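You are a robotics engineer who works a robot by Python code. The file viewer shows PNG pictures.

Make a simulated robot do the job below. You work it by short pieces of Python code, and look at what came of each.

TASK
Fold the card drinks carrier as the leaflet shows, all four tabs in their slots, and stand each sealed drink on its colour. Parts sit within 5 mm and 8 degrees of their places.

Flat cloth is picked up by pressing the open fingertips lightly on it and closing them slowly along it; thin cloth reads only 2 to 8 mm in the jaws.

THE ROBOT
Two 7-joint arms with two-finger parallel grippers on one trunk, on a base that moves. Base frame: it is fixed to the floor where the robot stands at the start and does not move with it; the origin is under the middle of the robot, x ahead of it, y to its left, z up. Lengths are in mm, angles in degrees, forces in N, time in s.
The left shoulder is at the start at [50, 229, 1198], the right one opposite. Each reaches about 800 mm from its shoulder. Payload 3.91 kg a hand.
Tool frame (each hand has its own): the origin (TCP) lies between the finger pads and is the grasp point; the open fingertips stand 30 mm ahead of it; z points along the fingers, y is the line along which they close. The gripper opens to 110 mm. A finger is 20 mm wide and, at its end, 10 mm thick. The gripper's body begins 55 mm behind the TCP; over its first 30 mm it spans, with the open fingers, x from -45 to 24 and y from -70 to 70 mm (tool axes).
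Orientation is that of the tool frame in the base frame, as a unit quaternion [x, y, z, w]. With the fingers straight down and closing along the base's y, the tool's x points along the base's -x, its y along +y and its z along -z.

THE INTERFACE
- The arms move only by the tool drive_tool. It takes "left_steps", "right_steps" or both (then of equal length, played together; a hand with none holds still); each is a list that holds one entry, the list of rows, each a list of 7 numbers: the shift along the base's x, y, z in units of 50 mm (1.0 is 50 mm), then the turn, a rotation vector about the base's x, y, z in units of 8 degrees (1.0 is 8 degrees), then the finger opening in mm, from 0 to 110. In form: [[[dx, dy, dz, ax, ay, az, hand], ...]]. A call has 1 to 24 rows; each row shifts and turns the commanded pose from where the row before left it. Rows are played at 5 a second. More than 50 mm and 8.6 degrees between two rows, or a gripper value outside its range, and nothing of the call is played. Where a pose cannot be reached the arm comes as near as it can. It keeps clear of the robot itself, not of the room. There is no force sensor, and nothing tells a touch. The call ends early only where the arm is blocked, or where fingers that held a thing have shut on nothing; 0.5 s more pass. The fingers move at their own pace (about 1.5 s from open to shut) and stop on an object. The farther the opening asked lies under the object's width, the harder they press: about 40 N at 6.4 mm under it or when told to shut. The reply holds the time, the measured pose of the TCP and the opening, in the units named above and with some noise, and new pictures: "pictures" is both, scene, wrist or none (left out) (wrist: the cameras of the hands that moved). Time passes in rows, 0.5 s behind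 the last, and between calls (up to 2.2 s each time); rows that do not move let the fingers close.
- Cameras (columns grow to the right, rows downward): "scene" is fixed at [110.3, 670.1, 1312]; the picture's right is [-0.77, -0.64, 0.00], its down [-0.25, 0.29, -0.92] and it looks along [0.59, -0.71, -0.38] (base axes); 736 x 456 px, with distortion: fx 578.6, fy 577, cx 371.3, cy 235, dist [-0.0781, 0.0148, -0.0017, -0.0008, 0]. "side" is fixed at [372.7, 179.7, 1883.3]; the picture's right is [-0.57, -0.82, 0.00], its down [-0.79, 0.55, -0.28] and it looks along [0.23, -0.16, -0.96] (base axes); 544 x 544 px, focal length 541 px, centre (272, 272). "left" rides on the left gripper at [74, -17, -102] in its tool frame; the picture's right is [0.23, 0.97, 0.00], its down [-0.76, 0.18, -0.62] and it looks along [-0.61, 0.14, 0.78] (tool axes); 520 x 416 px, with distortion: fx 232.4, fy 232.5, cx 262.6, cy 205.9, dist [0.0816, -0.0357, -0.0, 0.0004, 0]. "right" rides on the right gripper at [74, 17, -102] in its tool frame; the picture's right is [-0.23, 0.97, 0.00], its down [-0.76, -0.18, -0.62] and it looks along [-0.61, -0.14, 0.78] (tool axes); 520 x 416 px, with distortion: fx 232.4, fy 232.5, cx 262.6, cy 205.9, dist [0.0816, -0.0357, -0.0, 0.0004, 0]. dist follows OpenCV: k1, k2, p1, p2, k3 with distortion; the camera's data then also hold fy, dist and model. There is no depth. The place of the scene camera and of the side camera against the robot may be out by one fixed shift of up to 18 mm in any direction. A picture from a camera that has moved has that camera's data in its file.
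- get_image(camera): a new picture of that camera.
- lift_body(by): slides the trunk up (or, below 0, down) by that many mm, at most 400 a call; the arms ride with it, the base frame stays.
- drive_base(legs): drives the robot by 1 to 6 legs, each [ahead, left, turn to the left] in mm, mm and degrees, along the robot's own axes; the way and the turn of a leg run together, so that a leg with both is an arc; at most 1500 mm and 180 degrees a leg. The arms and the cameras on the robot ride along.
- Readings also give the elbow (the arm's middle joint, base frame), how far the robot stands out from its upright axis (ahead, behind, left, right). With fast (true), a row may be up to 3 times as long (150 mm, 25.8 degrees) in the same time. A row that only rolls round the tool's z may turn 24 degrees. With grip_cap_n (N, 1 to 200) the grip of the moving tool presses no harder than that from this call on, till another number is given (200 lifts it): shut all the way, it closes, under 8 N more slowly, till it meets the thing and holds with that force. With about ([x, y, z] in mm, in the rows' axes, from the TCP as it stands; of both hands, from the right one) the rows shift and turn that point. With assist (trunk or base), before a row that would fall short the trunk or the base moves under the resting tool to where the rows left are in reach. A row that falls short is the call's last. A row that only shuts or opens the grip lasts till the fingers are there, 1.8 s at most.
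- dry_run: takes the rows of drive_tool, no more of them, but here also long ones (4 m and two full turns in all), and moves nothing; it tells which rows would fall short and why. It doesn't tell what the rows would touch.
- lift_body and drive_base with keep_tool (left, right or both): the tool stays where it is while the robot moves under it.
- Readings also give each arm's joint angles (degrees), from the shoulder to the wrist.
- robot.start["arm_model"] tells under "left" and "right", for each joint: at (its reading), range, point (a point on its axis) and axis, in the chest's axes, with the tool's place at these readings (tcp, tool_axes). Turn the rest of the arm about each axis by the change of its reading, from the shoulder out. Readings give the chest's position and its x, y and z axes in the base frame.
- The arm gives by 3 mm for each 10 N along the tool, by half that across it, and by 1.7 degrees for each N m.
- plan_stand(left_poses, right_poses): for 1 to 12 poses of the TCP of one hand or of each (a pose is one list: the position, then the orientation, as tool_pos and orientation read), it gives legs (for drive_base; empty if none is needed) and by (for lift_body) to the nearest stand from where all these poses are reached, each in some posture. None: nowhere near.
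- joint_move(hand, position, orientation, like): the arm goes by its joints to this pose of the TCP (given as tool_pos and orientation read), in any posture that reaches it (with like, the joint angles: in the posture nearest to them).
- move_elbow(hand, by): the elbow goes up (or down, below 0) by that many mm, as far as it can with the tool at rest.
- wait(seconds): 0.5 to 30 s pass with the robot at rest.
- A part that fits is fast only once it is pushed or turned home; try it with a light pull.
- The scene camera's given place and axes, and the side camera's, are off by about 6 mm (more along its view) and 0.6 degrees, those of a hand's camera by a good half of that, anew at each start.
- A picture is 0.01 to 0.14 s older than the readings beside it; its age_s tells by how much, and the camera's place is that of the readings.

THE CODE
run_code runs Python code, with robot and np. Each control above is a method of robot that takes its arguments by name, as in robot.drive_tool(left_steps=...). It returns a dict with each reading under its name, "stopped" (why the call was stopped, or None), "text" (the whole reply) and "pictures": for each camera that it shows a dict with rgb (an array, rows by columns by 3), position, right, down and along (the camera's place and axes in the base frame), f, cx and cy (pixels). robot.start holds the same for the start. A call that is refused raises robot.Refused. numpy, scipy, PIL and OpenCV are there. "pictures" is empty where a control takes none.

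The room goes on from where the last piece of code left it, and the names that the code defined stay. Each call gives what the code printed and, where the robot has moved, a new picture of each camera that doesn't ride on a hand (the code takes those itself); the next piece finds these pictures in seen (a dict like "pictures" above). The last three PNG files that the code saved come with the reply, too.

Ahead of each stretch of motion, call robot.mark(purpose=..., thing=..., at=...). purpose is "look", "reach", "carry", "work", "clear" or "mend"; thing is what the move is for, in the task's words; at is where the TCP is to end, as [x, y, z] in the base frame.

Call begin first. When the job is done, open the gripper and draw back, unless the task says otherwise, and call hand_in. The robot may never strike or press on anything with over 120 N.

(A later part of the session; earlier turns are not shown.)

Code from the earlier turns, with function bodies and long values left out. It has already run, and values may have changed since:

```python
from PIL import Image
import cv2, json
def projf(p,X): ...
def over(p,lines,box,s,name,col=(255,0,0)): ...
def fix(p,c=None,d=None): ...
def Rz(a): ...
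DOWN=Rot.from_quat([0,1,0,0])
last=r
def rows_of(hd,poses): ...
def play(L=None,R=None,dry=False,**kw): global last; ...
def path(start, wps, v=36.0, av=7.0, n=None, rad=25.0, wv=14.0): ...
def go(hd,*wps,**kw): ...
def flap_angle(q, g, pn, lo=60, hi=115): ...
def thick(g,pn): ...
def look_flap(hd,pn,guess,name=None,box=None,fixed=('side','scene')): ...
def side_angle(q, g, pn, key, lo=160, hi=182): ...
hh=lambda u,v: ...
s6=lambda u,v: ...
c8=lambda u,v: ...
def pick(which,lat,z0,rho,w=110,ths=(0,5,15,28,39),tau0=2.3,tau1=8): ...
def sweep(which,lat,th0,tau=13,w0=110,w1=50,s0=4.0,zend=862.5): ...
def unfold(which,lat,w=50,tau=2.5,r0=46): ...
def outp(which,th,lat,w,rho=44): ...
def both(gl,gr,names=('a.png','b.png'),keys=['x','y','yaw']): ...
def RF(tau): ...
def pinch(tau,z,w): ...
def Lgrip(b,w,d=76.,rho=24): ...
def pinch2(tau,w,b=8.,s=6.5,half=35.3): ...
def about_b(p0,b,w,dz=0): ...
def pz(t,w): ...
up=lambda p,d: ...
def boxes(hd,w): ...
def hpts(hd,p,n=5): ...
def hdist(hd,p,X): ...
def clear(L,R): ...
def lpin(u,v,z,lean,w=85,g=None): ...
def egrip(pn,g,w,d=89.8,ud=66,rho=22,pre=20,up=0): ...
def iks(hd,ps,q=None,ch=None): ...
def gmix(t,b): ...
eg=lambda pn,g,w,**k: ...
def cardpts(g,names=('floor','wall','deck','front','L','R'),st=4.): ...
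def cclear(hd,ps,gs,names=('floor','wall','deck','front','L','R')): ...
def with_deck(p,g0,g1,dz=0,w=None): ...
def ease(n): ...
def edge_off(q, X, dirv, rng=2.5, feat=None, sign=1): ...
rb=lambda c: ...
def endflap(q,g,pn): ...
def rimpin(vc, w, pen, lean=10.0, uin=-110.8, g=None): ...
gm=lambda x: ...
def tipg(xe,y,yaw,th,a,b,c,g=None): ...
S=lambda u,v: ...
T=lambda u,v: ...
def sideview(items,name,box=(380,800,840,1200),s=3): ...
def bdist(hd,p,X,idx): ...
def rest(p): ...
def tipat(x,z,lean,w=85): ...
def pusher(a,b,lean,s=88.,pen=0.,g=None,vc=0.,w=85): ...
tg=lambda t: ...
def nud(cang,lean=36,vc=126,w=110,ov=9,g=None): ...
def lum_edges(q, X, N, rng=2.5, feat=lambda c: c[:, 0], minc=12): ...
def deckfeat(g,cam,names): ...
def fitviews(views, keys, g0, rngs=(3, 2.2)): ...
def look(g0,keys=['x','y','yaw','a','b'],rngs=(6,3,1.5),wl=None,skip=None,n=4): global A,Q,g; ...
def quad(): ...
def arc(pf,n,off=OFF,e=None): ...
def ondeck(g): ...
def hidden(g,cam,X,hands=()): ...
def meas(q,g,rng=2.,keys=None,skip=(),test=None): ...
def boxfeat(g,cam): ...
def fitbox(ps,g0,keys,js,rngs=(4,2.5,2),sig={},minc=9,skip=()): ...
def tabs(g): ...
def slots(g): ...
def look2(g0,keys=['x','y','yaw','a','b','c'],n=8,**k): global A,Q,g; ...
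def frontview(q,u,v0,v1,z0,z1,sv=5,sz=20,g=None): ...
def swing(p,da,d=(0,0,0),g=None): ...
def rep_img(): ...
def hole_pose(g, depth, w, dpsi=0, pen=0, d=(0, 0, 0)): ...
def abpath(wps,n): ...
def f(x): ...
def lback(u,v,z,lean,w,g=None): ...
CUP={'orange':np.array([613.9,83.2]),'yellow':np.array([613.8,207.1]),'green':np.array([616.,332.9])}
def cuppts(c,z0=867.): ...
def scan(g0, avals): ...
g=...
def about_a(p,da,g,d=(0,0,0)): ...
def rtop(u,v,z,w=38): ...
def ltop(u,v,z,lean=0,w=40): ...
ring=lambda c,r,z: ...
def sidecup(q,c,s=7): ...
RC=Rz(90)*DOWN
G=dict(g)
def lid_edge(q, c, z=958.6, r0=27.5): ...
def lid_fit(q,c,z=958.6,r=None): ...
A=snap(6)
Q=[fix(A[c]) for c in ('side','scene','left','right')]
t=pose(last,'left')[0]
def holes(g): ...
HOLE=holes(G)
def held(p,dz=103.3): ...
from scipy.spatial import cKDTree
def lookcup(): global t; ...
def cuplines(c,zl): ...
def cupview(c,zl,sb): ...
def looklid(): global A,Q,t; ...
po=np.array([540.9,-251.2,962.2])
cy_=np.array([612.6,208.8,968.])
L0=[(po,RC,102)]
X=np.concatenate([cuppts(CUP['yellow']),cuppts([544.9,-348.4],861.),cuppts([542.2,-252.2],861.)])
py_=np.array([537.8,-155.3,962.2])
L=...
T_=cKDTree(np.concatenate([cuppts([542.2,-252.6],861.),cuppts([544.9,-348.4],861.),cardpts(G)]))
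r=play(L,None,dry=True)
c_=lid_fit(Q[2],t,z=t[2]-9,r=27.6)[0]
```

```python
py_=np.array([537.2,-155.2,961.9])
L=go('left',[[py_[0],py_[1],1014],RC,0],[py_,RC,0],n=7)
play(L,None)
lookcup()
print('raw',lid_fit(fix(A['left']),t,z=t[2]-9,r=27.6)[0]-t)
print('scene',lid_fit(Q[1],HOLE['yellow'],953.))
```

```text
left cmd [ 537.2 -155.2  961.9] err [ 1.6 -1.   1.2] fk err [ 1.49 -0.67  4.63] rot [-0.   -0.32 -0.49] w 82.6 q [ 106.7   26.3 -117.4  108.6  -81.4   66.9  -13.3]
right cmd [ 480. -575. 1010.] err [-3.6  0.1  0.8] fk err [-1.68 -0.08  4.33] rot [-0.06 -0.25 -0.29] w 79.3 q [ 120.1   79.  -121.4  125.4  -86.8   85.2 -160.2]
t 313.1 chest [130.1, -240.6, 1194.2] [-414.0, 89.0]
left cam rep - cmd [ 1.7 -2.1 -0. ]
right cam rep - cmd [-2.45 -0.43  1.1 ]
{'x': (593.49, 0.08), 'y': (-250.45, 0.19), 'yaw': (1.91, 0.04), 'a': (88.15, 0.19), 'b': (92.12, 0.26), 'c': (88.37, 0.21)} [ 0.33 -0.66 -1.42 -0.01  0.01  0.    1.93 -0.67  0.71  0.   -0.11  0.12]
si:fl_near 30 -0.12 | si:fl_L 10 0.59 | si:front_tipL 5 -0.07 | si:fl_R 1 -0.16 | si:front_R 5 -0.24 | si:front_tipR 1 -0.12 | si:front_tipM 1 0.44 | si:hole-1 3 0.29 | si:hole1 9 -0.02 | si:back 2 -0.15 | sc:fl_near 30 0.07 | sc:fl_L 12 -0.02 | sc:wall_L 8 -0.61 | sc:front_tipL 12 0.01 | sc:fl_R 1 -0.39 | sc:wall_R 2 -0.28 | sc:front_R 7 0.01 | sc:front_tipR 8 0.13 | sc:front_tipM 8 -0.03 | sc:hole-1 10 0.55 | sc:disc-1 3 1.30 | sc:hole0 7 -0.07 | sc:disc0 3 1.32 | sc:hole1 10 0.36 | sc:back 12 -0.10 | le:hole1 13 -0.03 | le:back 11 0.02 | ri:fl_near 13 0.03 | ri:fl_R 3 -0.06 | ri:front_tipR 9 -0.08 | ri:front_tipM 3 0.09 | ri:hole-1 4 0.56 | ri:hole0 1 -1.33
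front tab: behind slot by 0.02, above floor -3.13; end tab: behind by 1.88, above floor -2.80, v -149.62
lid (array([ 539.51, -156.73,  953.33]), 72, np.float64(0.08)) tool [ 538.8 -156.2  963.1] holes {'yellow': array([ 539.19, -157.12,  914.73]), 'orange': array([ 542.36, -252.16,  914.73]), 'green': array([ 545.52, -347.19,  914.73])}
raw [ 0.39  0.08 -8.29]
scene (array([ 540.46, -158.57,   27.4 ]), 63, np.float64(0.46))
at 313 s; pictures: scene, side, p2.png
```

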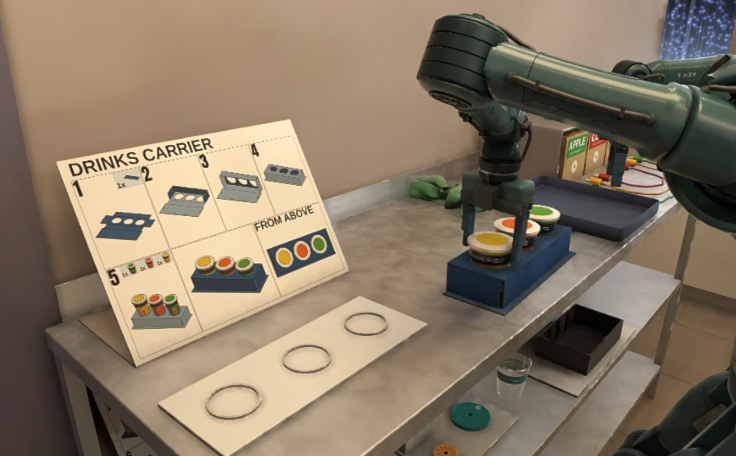

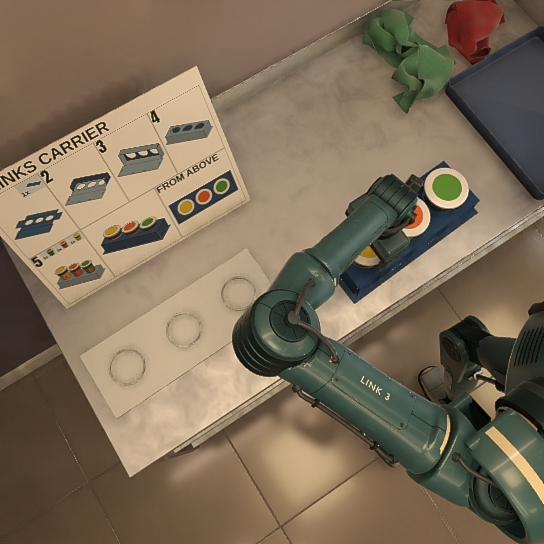

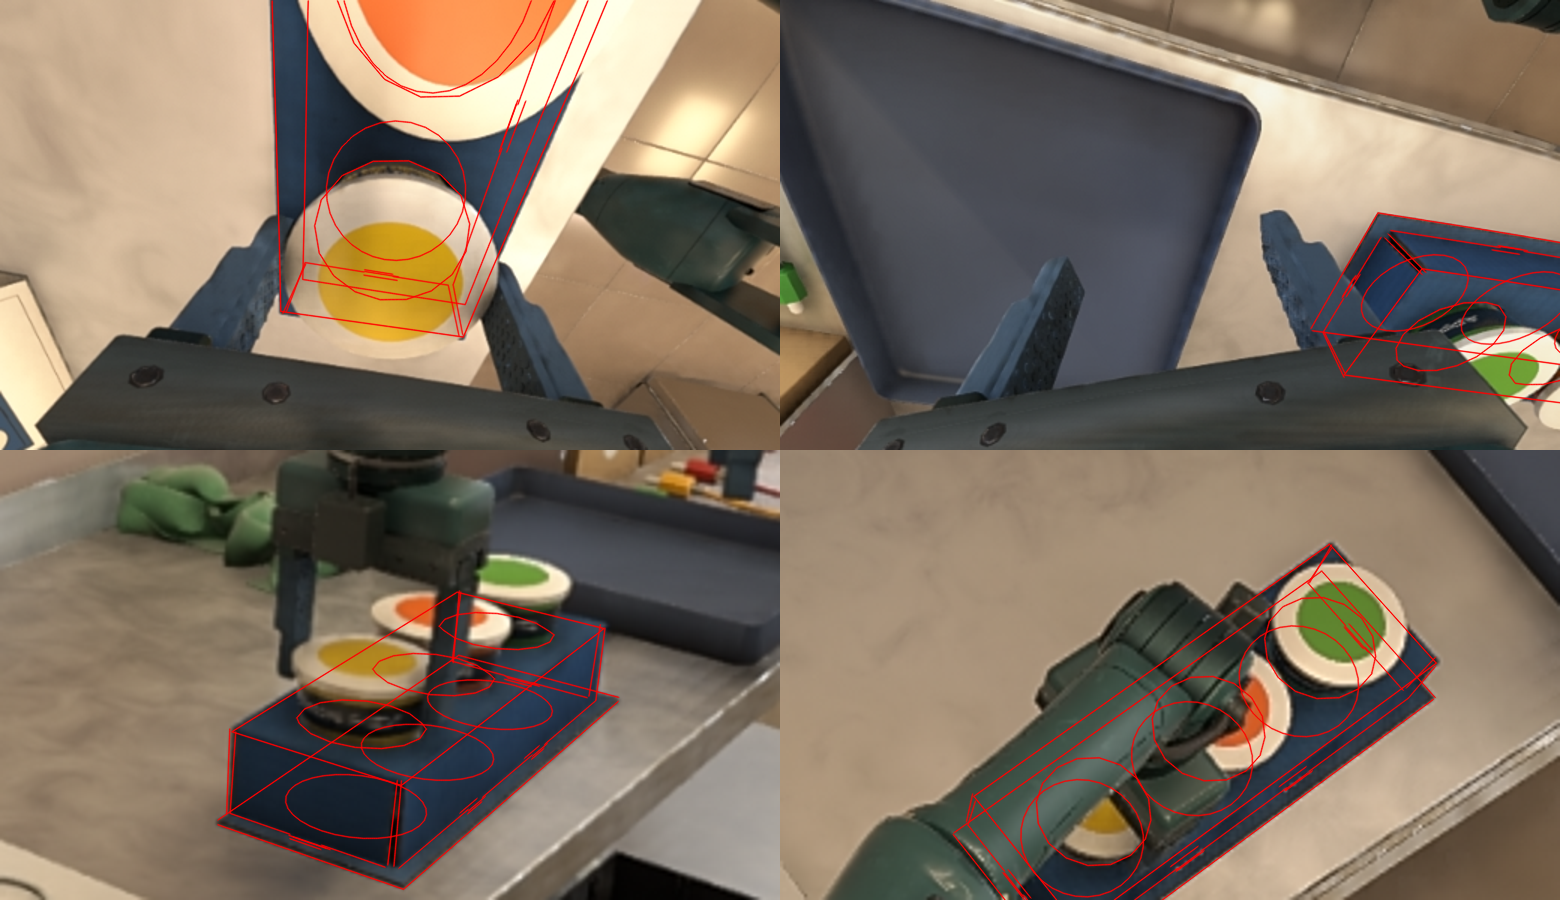

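```python
pe=np.array([480.,40.,1050.])
L0=[(py_,RC,102)]
L=path([py_,RC,102],[[py_+[0,0,66],RC,102],[pe,DOWN,102]],rad=22,n=15)
X=np.concatenate([cuppts([539.5,-157],861.),cuppts([544.9,-348.4],861.),cuppts([542.2,-252.2],861.)])
print([int(hdist('left',p,X).min()) for p in L]); print(np.abs(np.array(rows_of('left',L))).max(0))
r=play(L,None,dry=True); assert 'every row' in r['text']
robot.mark(purpose="clear",thing="yellow sealed drink",at=[float(v) for v in pe])
play(L0+L,None)
look2(G,['x','y','yaw','a','b','c'],n=10,skip=('slot','front_tab','R_tab','L_tab'))
H_=holes(g)
for k,i in(('yellow',1),('orange',0),('green',-1)):
    dc=np.array([g['x'],g['y'],0])+Rz(g['yaw']).apply([-g['du'],i*g['pit'],0])
    print(k,'hole',H_[k],'disc',dc[:2],'side',lid_fit(Q[0],H_[k],953.5),'scene',lid_fit(Q[1],H_[k],953.5))
Image.fromarray(np.vstack([np.hstack([gm(over(Q[2],[],(0,100,195,260),4,None)),gm(over(Q[3],[],(325,110,520,270),4,None))]),np.hstack([gm(over(Q[1],[],(410,195,605,320),4,None)),gm(over(Q[0],[],(280,145,540,312),3,None))[:500]])])).save('p1.png')
```

```text
[6, 26, 45, 46, 48, 50, 52, 54, 59, 66, 78, 92, 106, 116, 122]
[  0.1    0.34   0.64   0.     0.     0.98 102.  ]
DRY every row is in reach
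left cmd [ 480.   40. 1050.] err [ 1.8 -1.6  0.2] fk err [ 0.76 -1.1   4.43] rot [-0.34  0.11 -0.11] w 102.5 q [ 119.3   69.9 -113.2  126.7  -79.2   87.8 -125.5]
right cmd [ 480. -575. 1010.] err [-3.6  0.1  0.9] fk err [-1.91  0.15  4.33] rot [-0.06 -0.25 -0.29] w 79.3 q [ 120.1   79.  -121.4  125.4  -86.7   85.2 -160.2]
t 317.0 chest [130.0, -240.5, 1193.9] [-414.0, 89.0]
left cam rep - cmd [ 1.9 -1.9  1.2]
right cam rep - cmd [-2.55 -0.43  1.2 ]
{'x': (593.47, 0.08), 'y': (-250.61, 0.2), 'yaw': (1.91, 0.04), 'a': (88.19, 0.14), 'b': (91.88, 0.19), 'c': (88.37, 0.14)} [-2.26  0.49 -2.31 -0.34 -0.45  0.02  2.15 -0.72  0.82 -0.01 -0.04  0.16]
si:fl_near 24 -0.12 | si:front_tipL 4 -0.11 | si:fl_R 1 -0.23 | si:front_R 5 -0.36 | si:front_tipR 1 -0.20 | si:front_tipM 2 -0.01 | si:hole-1 7 0.24 | si:hole0 11 0.11 | si:hole1 5 0.38 | si:back 26 -0.05 | sc:fl_near 30 0.06 | sc:fl_L 12 0.03 | sc:wall_L 7 -0.54 | sc:front_tipL 12 0.06 | sc:fl_R 1 -0.41 | sc:front_R 7 -0.12 | sc:front_tipR 10 0.08 | sc:front_tipM 9 0.01 | sc:hole-1 12 0.46 | sc:disc-1 4 1.01 | sc:hole0 11 0.00 | sc:disc0 3 1.35 | sc:hole1 10 0.56 | sc:back 12 -0.13 | le:fl_near 13 0.01 | le:fl_L 8 0.02 | le:front_tipL 12 0.09 | le:front_tipM 2 -0.05 | le:disc0 2 -0.74 | le:hole1 13 0.22 | le:disc1 1 1.06 | le:back 2 0.35 | ri:fl_near 13 0.01 | ri:fl_R 3 -0.03 | ri:front_tipR 10 -0.00 | ri:front_tipM 3 0.01 | ri:hole-1 4 0.41 | ri:hole0 1 -2.04
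front tab: behind slot by -0.20, above floor -2.76; end tab: behind by 1.66, above floor -2.62, v -149.62
yellow hole [ 539.14 -157.28  914.91] disc [ 537.36 -157.34] side (array([ 539.46, -156.97,   27.53]), 72, np.float64(0.13)) scene (array([ 539.77, -157.43,   27.14]), 61, np.float64(0.48))
orange hole [ 542.3  -252.32  914.91] disc [ 540.52 -252.38] side (array([ 542.04, -252.44,   27.58]), 72, np.float64(0.14)) scene (array([ 542.02, -252.51,   26.97]), 70, np.float64(0.58))
green hole [ 545.46 -347.35  914.91] disc [ 543.68 -347.41] side (array([ 544.79, -348.06,   27.63]), 72, np.float64(0.2)) scene (array([ 545.09, -348.18,   27.22]), 62, np.float64(0.7))
at 317 s; pictures: scene, side, p1.png
```

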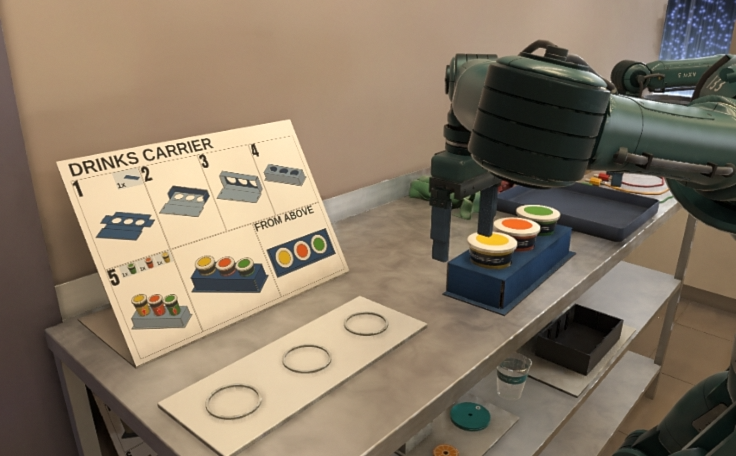

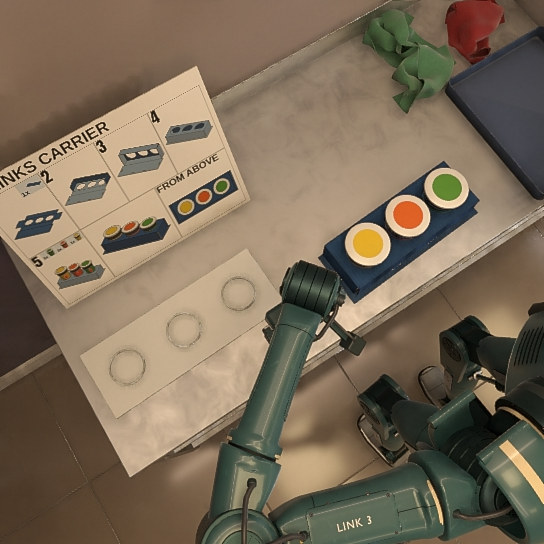

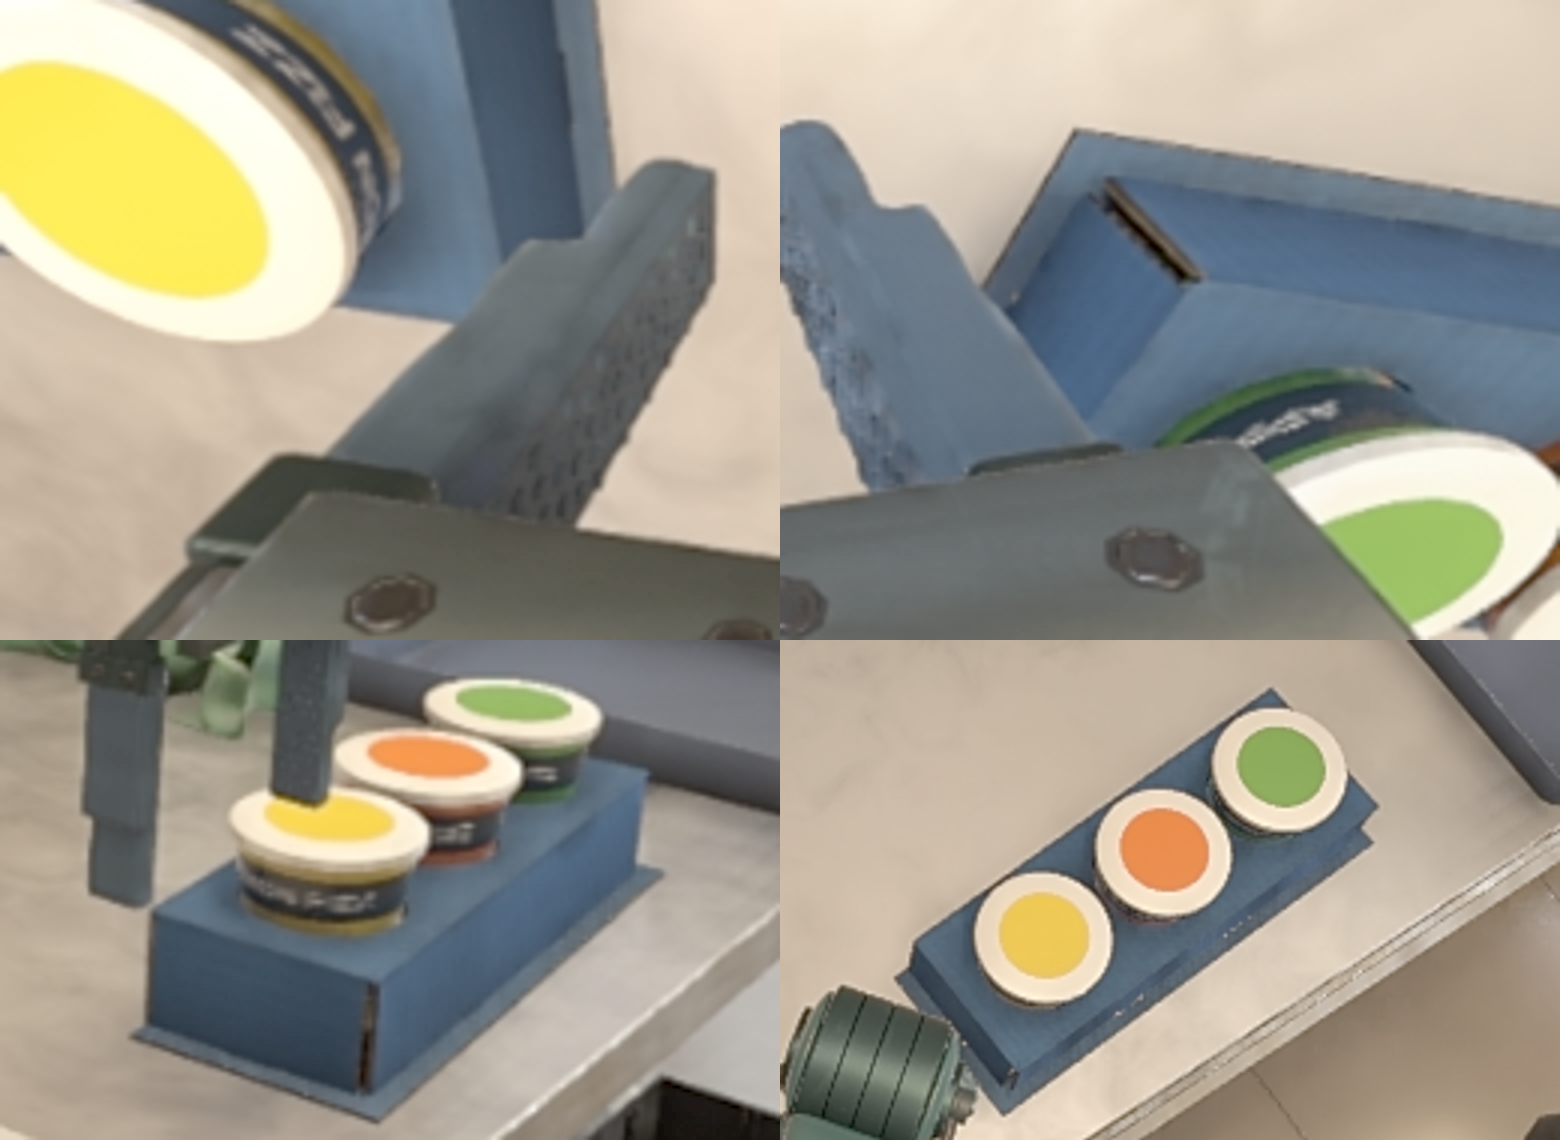

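```python
p0=dict(robot.start['pictures']['side']); p0['cam']='side'
for k in('position','right','down','along'): p0[k]=np.array(p0[k],float)
q0=fix(p0)
def top(q,z=870.):
    xs=np.arange(1000,400,-1.); ys=np.arange(500,-800,-1.); Y,X=np.meshgrid(ys,xs)
    uv=projf(q,np.c_[X.ravel(),Y.ravel(),np.full(X.size,z)]).reshape(len(xs),len(ys),2).astype(np.float32)-.5
    im=cv2.remap(np.array(q['rgb']),uv[...,0],uv[...,1],cv2.INTER_CUBIC).copy()
    f=im.astype(float); m=(f[...,1]>f[...,0]*1.03)&(f[...,1]>f[...,2]*1.35)&(X>700)&(Y<-380)
    print('green cloth',m.sum(),X[m].mean().round(1),Y[m].mean().round(1))
    im[::100]=255; im[:,::100]=255
    return im
Image.fromarray(np.vstack([top(q0),top(Q[0])])).save('p1.png')
```

```text
green cloth 27320 857.8 -511.2
green cloth 26080 854.8 -526.2
at 317 s; pictures: p1.png
```

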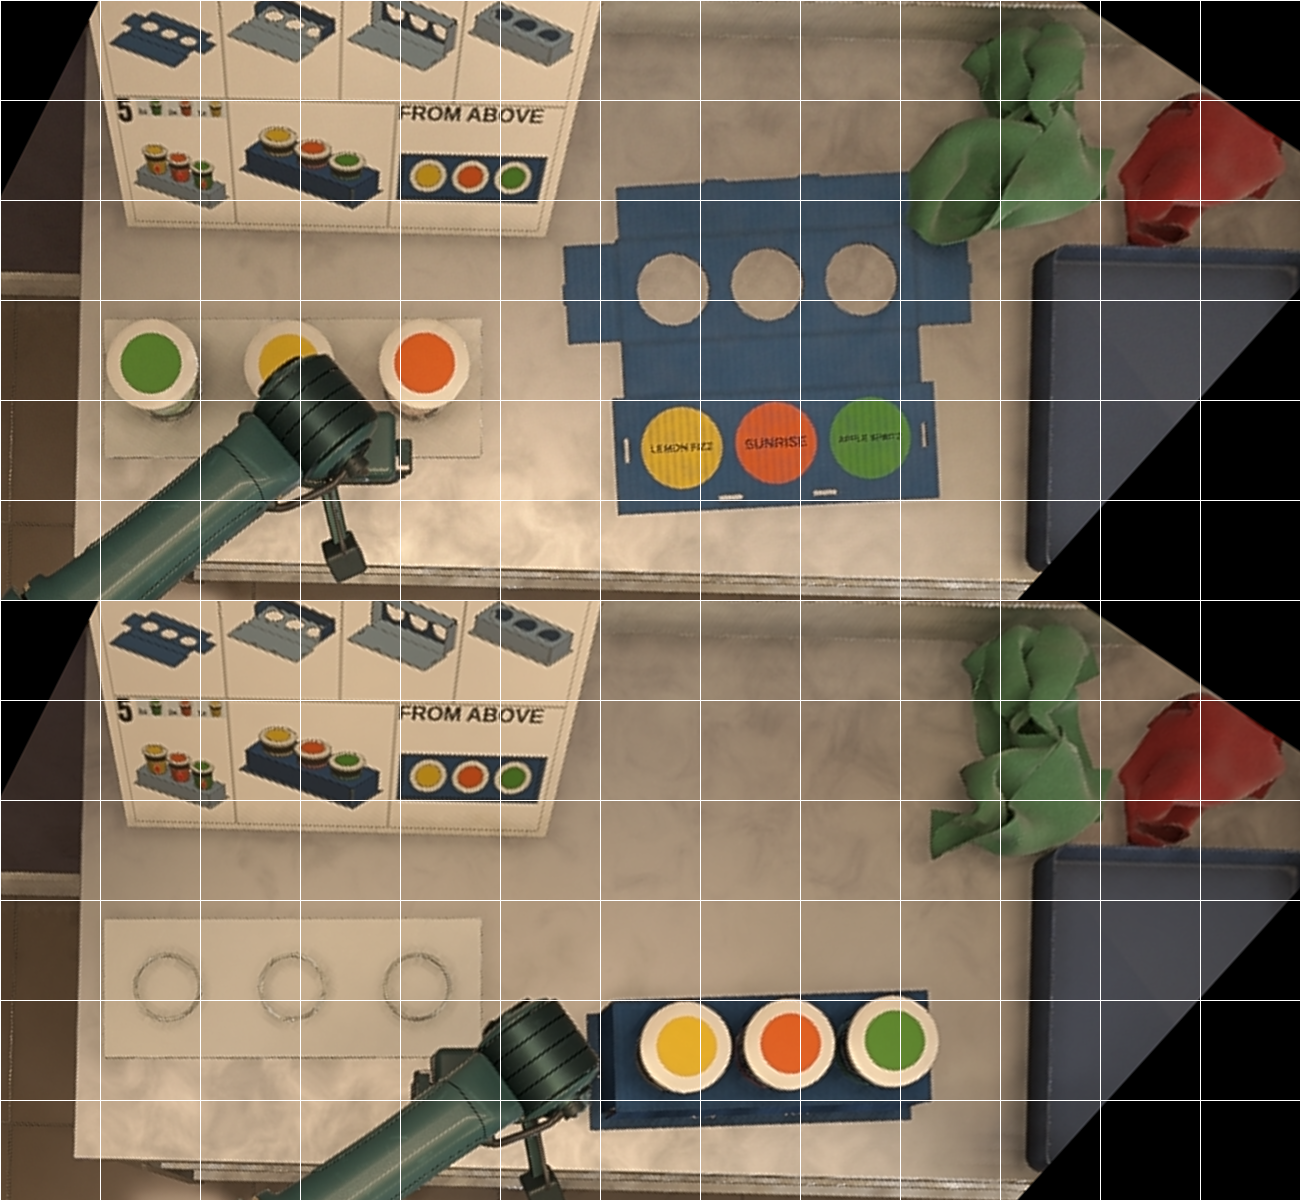

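Request:
hand_in()

```text
Handed in.
```

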